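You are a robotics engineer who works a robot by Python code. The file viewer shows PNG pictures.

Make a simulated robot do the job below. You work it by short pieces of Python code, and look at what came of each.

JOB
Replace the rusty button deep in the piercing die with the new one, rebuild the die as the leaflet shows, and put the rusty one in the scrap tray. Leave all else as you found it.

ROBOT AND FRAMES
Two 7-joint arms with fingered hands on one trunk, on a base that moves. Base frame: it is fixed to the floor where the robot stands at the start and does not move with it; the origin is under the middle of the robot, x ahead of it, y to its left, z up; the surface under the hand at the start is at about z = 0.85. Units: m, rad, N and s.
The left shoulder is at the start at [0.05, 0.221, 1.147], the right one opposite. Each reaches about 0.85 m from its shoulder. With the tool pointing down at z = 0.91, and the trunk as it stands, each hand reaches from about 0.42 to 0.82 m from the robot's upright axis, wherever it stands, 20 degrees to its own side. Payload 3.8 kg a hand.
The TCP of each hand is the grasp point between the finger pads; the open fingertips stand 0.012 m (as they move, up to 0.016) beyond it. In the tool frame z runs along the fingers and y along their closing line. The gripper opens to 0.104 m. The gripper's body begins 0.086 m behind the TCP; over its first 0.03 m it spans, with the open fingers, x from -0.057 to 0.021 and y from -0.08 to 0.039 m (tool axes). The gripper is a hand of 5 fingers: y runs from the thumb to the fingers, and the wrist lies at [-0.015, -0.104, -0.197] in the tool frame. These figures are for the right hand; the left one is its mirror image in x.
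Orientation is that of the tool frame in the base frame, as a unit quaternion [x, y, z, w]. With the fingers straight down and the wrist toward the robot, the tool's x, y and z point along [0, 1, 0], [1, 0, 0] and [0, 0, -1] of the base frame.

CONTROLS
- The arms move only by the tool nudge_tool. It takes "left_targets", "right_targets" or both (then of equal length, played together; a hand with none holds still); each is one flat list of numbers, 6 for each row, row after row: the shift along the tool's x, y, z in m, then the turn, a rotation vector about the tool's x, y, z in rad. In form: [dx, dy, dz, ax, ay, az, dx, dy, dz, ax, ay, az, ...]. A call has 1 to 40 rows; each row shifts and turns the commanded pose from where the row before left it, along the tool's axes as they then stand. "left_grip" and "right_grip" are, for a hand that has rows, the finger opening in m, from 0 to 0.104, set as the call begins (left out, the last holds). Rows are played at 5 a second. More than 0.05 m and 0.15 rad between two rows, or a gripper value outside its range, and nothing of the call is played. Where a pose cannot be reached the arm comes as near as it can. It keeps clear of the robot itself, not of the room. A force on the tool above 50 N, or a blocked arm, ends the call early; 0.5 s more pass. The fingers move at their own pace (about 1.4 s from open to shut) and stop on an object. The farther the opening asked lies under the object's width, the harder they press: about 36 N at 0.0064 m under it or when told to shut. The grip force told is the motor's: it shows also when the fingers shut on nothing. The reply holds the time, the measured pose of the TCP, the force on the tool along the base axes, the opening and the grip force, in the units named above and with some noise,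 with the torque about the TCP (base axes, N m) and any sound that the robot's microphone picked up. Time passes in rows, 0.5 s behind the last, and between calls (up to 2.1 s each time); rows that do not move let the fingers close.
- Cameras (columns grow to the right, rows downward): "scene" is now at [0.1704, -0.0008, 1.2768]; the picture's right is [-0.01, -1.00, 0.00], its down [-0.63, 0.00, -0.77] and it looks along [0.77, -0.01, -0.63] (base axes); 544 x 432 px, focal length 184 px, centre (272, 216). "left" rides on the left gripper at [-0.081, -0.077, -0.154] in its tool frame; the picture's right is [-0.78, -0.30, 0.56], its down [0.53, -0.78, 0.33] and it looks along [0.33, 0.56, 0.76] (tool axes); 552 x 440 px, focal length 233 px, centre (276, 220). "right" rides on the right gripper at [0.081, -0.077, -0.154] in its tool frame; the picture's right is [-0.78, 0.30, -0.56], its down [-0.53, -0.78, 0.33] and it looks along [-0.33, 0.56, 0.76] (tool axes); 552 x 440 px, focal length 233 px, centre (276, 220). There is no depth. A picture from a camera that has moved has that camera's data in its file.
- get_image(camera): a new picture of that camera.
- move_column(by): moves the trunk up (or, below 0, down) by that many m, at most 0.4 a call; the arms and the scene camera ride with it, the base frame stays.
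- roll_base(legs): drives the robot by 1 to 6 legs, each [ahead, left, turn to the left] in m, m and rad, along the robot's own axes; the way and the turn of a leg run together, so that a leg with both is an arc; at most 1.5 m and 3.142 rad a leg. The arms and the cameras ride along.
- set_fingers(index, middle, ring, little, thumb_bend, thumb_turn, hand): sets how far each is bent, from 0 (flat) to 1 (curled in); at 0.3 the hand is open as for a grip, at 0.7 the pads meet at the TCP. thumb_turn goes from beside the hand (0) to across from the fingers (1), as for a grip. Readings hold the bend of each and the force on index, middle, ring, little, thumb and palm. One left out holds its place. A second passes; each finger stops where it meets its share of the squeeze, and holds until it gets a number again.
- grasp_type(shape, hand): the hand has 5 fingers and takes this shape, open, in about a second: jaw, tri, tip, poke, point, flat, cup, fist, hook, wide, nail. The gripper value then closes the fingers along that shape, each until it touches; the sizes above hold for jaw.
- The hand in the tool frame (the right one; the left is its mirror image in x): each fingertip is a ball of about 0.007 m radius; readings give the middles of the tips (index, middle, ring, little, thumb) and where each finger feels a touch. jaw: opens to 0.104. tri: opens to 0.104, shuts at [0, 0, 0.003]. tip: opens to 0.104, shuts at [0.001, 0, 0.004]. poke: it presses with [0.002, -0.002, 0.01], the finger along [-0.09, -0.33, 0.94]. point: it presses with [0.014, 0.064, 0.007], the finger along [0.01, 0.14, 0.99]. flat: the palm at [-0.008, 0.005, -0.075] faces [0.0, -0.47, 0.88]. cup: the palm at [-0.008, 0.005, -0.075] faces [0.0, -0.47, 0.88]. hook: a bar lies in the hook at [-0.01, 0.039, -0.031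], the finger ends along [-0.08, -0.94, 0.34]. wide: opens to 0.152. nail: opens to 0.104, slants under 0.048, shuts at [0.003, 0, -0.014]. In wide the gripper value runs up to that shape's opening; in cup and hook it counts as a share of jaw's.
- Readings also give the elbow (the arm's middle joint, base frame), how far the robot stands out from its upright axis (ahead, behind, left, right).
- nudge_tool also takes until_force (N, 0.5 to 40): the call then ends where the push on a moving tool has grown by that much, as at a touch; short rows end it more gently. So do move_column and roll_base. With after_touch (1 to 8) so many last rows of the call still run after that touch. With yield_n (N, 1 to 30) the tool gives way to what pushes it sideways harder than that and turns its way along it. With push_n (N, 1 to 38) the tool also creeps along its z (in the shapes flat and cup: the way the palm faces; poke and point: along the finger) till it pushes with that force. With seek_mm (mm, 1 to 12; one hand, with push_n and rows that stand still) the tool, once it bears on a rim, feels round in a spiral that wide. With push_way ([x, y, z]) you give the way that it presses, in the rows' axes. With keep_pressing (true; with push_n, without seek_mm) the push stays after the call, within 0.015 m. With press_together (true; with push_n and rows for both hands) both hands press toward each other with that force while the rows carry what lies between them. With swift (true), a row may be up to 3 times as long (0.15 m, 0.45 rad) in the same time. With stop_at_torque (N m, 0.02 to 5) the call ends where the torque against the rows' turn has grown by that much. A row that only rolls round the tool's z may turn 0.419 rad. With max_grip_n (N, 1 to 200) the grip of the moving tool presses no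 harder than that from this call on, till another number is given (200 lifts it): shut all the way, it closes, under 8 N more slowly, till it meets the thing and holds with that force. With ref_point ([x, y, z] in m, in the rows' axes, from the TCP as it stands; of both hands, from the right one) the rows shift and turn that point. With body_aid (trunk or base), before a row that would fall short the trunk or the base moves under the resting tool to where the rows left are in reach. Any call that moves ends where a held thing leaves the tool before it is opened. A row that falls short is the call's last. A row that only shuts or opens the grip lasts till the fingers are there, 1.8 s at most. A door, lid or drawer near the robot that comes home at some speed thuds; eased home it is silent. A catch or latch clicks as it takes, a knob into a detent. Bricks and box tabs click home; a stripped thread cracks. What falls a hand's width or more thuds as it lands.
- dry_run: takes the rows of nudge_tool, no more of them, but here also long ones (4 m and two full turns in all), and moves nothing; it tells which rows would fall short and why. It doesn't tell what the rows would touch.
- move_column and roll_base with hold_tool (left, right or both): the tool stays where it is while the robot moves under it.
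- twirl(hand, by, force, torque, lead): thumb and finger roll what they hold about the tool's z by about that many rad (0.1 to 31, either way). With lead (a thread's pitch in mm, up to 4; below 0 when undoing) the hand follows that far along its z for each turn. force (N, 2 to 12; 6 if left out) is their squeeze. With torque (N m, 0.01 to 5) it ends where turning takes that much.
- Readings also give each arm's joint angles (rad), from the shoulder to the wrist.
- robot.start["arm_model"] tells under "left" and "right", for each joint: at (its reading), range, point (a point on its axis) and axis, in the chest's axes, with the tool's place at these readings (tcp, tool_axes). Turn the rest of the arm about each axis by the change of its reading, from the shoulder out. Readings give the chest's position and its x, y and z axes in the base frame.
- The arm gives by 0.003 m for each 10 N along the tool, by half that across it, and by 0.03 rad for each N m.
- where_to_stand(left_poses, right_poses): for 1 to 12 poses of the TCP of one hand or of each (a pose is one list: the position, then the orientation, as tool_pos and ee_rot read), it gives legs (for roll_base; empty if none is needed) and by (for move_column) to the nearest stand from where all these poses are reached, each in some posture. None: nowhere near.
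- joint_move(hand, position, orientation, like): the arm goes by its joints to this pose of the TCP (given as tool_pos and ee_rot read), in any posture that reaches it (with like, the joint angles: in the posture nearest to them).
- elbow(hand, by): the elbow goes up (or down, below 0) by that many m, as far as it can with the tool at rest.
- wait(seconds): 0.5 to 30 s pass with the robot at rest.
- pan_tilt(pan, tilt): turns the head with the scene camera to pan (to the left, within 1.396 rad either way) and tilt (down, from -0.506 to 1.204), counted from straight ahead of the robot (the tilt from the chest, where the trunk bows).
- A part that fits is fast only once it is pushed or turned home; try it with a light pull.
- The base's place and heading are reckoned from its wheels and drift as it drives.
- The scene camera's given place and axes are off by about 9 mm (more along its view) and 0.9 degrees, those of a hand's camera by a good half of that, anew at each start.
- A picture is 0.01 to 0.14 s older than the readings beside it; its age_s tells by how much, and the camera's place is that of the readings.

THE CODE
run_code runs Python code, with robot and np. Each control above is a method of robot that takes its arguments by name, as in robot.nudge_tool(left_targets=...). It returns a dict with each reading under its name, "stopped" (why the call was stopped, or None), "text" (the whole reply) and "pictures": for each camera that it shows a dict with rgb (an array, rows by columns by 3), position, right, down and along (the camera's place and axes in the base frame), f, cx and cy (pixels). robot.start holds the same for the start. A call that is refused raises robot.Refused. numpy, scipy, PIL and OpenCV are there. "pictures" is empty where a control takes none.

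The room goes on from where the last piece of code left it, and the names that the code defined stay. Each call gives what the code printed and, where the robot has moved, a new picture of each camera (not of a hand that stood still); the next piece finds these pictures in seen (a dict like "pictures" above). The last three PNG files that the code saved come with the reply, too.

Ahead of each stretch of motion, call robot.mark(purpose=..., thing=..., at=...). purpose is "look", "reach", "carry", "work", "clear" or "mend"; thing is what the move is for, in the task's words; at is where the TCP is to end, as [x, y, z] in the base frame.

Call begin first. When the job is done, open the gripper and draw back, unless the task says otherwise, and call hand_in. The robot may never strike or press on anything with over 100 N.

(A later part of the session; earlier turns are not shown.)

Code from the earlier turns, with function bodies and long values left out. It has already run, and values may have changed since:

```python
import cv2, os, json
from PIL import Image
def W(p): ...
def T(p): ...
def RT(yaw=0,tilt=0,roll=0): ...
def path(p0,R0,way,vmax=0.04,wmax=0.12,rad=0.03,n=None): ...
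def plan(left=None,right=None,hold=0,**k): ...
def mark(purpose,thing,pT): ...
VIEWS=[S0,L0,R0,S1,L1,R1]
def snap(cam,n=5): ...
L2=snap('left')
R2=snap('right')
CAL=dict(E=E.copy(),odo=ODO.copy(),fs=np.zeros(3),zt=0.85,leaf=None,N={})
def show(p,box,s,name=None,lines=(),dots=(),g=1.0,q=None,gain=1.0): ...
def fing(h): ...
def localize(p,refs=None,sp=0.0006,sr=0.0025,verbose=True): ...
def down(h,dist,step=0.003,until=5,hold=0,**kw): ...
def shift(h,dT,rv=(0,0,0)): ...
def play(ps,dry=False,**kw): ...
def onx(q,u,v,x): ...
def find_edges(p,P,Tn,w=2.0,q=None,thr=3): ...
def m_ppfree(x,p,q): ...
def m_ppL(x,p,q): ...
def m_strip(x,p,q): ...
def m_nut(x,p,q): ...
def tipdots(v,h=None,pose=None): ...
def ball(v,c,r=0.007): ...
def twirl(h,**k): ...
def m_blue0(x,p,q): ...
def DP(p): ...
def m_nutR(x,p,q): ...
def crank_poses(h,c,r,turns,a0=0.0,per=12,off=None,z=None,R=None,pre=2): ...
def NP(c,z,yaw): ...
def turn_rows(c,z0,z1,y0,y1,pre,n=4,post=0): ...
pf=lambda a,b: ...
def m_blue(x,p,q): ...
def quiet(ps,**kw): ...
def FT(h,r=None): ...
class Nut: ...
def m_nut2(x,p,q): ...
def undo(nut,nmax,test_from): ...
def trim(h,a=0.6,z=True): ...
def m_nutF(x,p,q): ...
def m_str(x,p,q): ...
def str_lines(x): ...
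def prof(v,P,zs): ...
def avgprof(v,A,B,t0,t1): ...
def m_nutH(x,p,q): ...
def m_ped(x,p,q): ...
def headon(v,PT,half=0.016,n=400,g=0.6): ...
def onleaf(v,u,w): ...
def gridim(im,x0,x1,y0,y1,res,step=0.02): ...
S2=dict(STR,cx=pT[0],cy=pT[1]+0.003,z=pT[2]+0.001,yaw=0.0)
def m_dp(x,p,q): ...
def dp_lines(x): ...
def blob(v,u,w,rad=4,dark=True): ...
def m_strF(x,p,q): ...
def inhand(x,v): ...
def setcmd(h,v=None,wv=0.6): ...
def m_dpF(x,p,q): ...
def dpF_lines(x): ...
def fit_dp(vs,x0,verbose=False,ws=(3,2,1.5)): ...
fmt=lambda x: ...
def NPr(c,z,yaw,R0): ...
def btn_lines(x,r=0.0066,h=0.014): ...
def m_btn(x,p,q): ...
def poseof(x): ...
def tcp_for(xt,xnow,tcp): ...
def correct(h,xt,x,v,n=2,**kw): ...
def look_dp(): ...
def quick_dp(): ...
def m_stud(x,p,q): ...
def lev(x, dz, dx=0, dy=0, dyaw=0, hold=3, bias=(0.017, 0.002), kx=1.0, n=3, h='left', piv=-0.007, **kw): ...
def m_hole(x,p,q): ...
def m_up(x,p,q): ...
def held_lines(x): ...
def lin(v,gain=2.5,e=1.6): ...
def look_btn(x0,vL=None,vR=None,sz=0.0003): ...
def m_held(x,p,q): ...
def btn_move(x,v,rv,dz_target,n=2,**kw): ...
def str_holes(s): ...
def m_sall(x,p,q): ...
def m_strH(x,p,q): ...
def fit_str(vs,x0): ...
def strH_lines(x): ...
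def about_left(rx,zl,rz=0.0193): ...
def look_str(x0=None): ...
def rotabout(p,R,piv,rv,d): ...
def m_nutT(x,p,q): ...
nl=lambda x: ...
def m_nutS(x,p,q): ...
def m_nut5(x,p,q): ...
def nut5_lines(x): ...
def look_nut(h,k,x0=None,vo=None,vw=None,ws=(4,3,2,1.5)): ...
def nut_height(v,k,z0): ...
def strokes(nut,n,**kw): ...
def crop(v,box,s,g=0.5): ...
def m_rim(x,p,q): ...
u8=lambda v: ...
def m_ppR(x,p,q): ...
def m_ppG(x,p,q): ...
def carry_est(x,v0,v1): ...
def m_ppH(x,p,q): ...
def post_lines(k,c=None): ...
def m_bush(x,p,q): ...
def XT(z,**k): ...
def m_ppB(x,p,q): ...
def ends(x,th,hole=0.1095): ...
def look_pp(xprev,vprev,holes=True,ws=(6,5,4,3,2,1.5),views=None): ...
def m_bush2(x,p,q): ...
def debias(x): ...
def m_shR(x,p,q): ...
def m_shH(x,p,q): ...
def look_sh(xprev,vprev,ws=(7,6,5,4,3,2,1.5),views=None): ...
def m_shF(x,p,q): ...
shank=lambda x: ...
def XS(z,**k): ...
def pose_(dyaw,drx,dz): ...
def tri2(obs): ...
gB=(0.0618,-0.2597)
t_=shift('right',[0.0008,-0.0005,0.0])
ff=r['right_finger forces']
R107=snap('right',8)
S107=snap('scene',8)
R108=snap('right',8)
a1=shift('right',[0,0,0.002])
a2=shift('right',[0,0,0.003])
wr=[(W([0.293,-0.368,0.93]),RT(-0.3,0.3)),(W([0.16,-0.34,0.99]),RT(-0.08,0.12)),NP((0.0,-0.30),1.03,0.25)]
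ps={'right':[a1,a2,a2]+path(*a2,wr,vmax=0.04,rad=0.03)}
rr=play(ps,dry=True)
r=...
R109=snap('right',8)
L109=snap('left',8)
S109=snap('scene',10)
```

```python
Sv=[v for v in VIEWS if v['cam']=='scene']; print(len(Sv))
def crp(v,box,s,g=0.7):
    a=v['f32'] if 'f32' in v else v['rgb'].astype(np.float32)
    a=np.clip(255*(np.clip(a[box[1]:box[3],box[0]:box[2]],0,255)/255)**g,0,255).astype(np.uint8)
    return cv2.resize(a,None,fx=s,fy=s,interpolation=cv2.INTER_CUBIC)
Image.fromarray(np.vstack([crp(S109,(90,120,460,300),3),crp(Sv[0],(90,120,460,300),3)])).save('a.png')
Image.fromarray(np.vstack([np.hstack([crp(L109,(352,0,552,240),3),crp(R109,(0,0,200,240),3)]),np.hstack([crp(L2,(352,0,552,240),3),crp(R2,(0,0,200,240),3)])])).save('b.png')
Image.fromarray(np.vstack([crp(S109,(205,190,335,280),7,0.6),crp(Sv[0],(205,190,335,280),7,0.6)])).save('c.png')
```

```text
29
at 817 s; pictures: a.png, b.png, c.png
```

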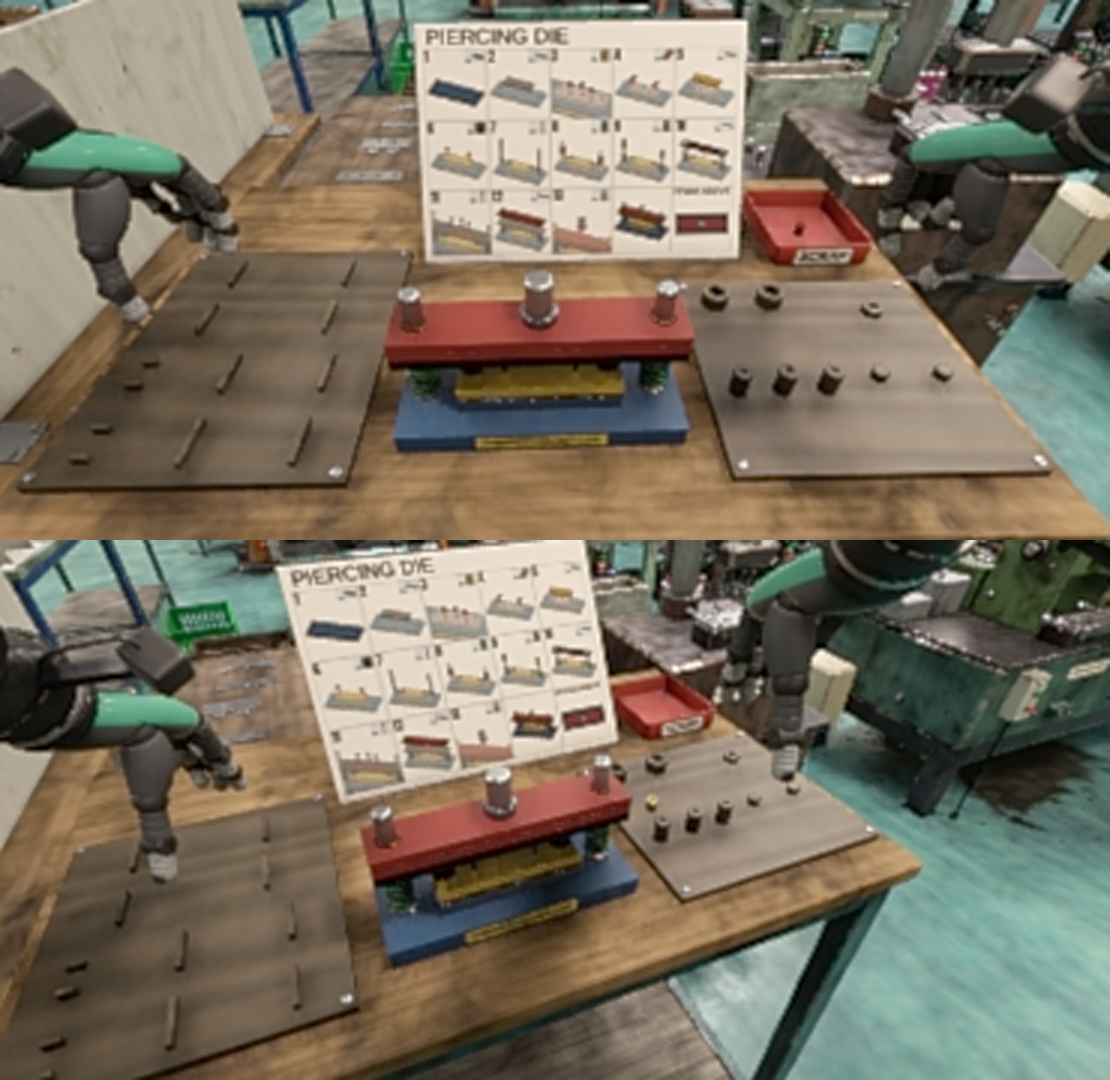

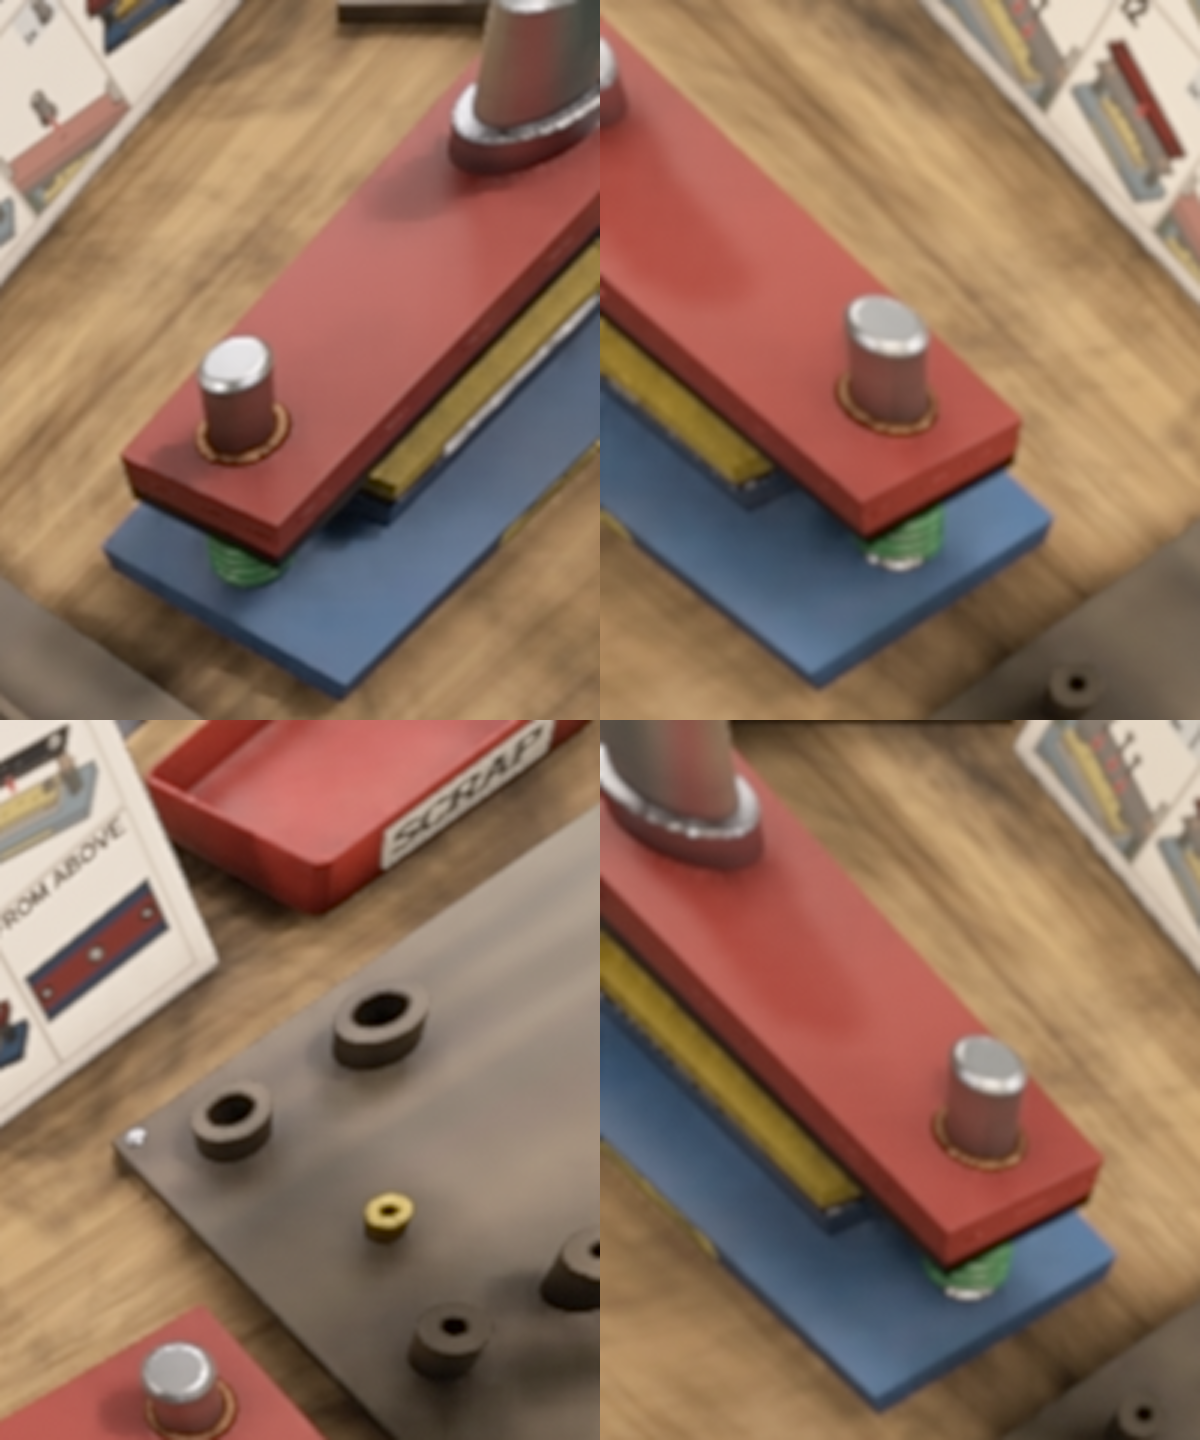

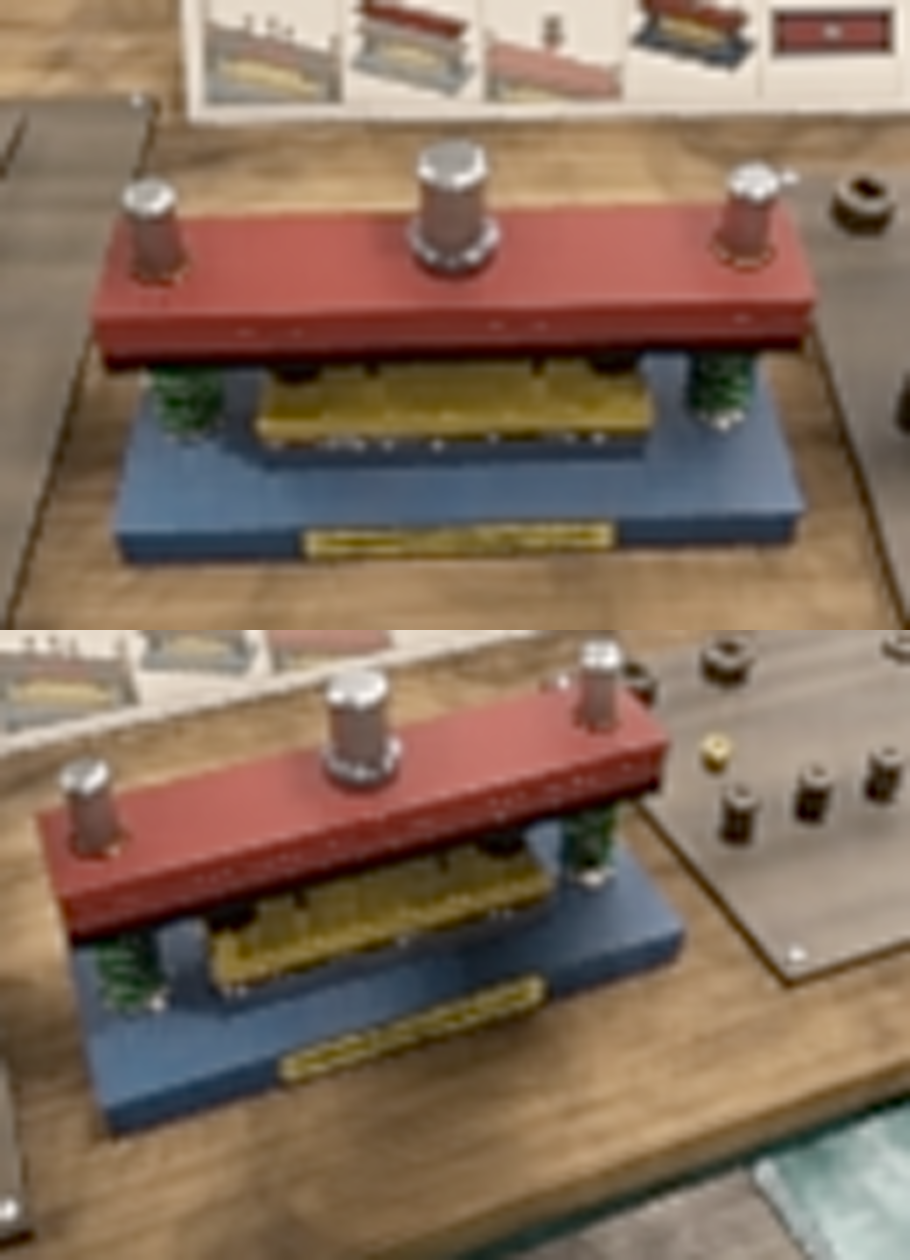

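Request:
hand_in()

```text
Handed in.
```

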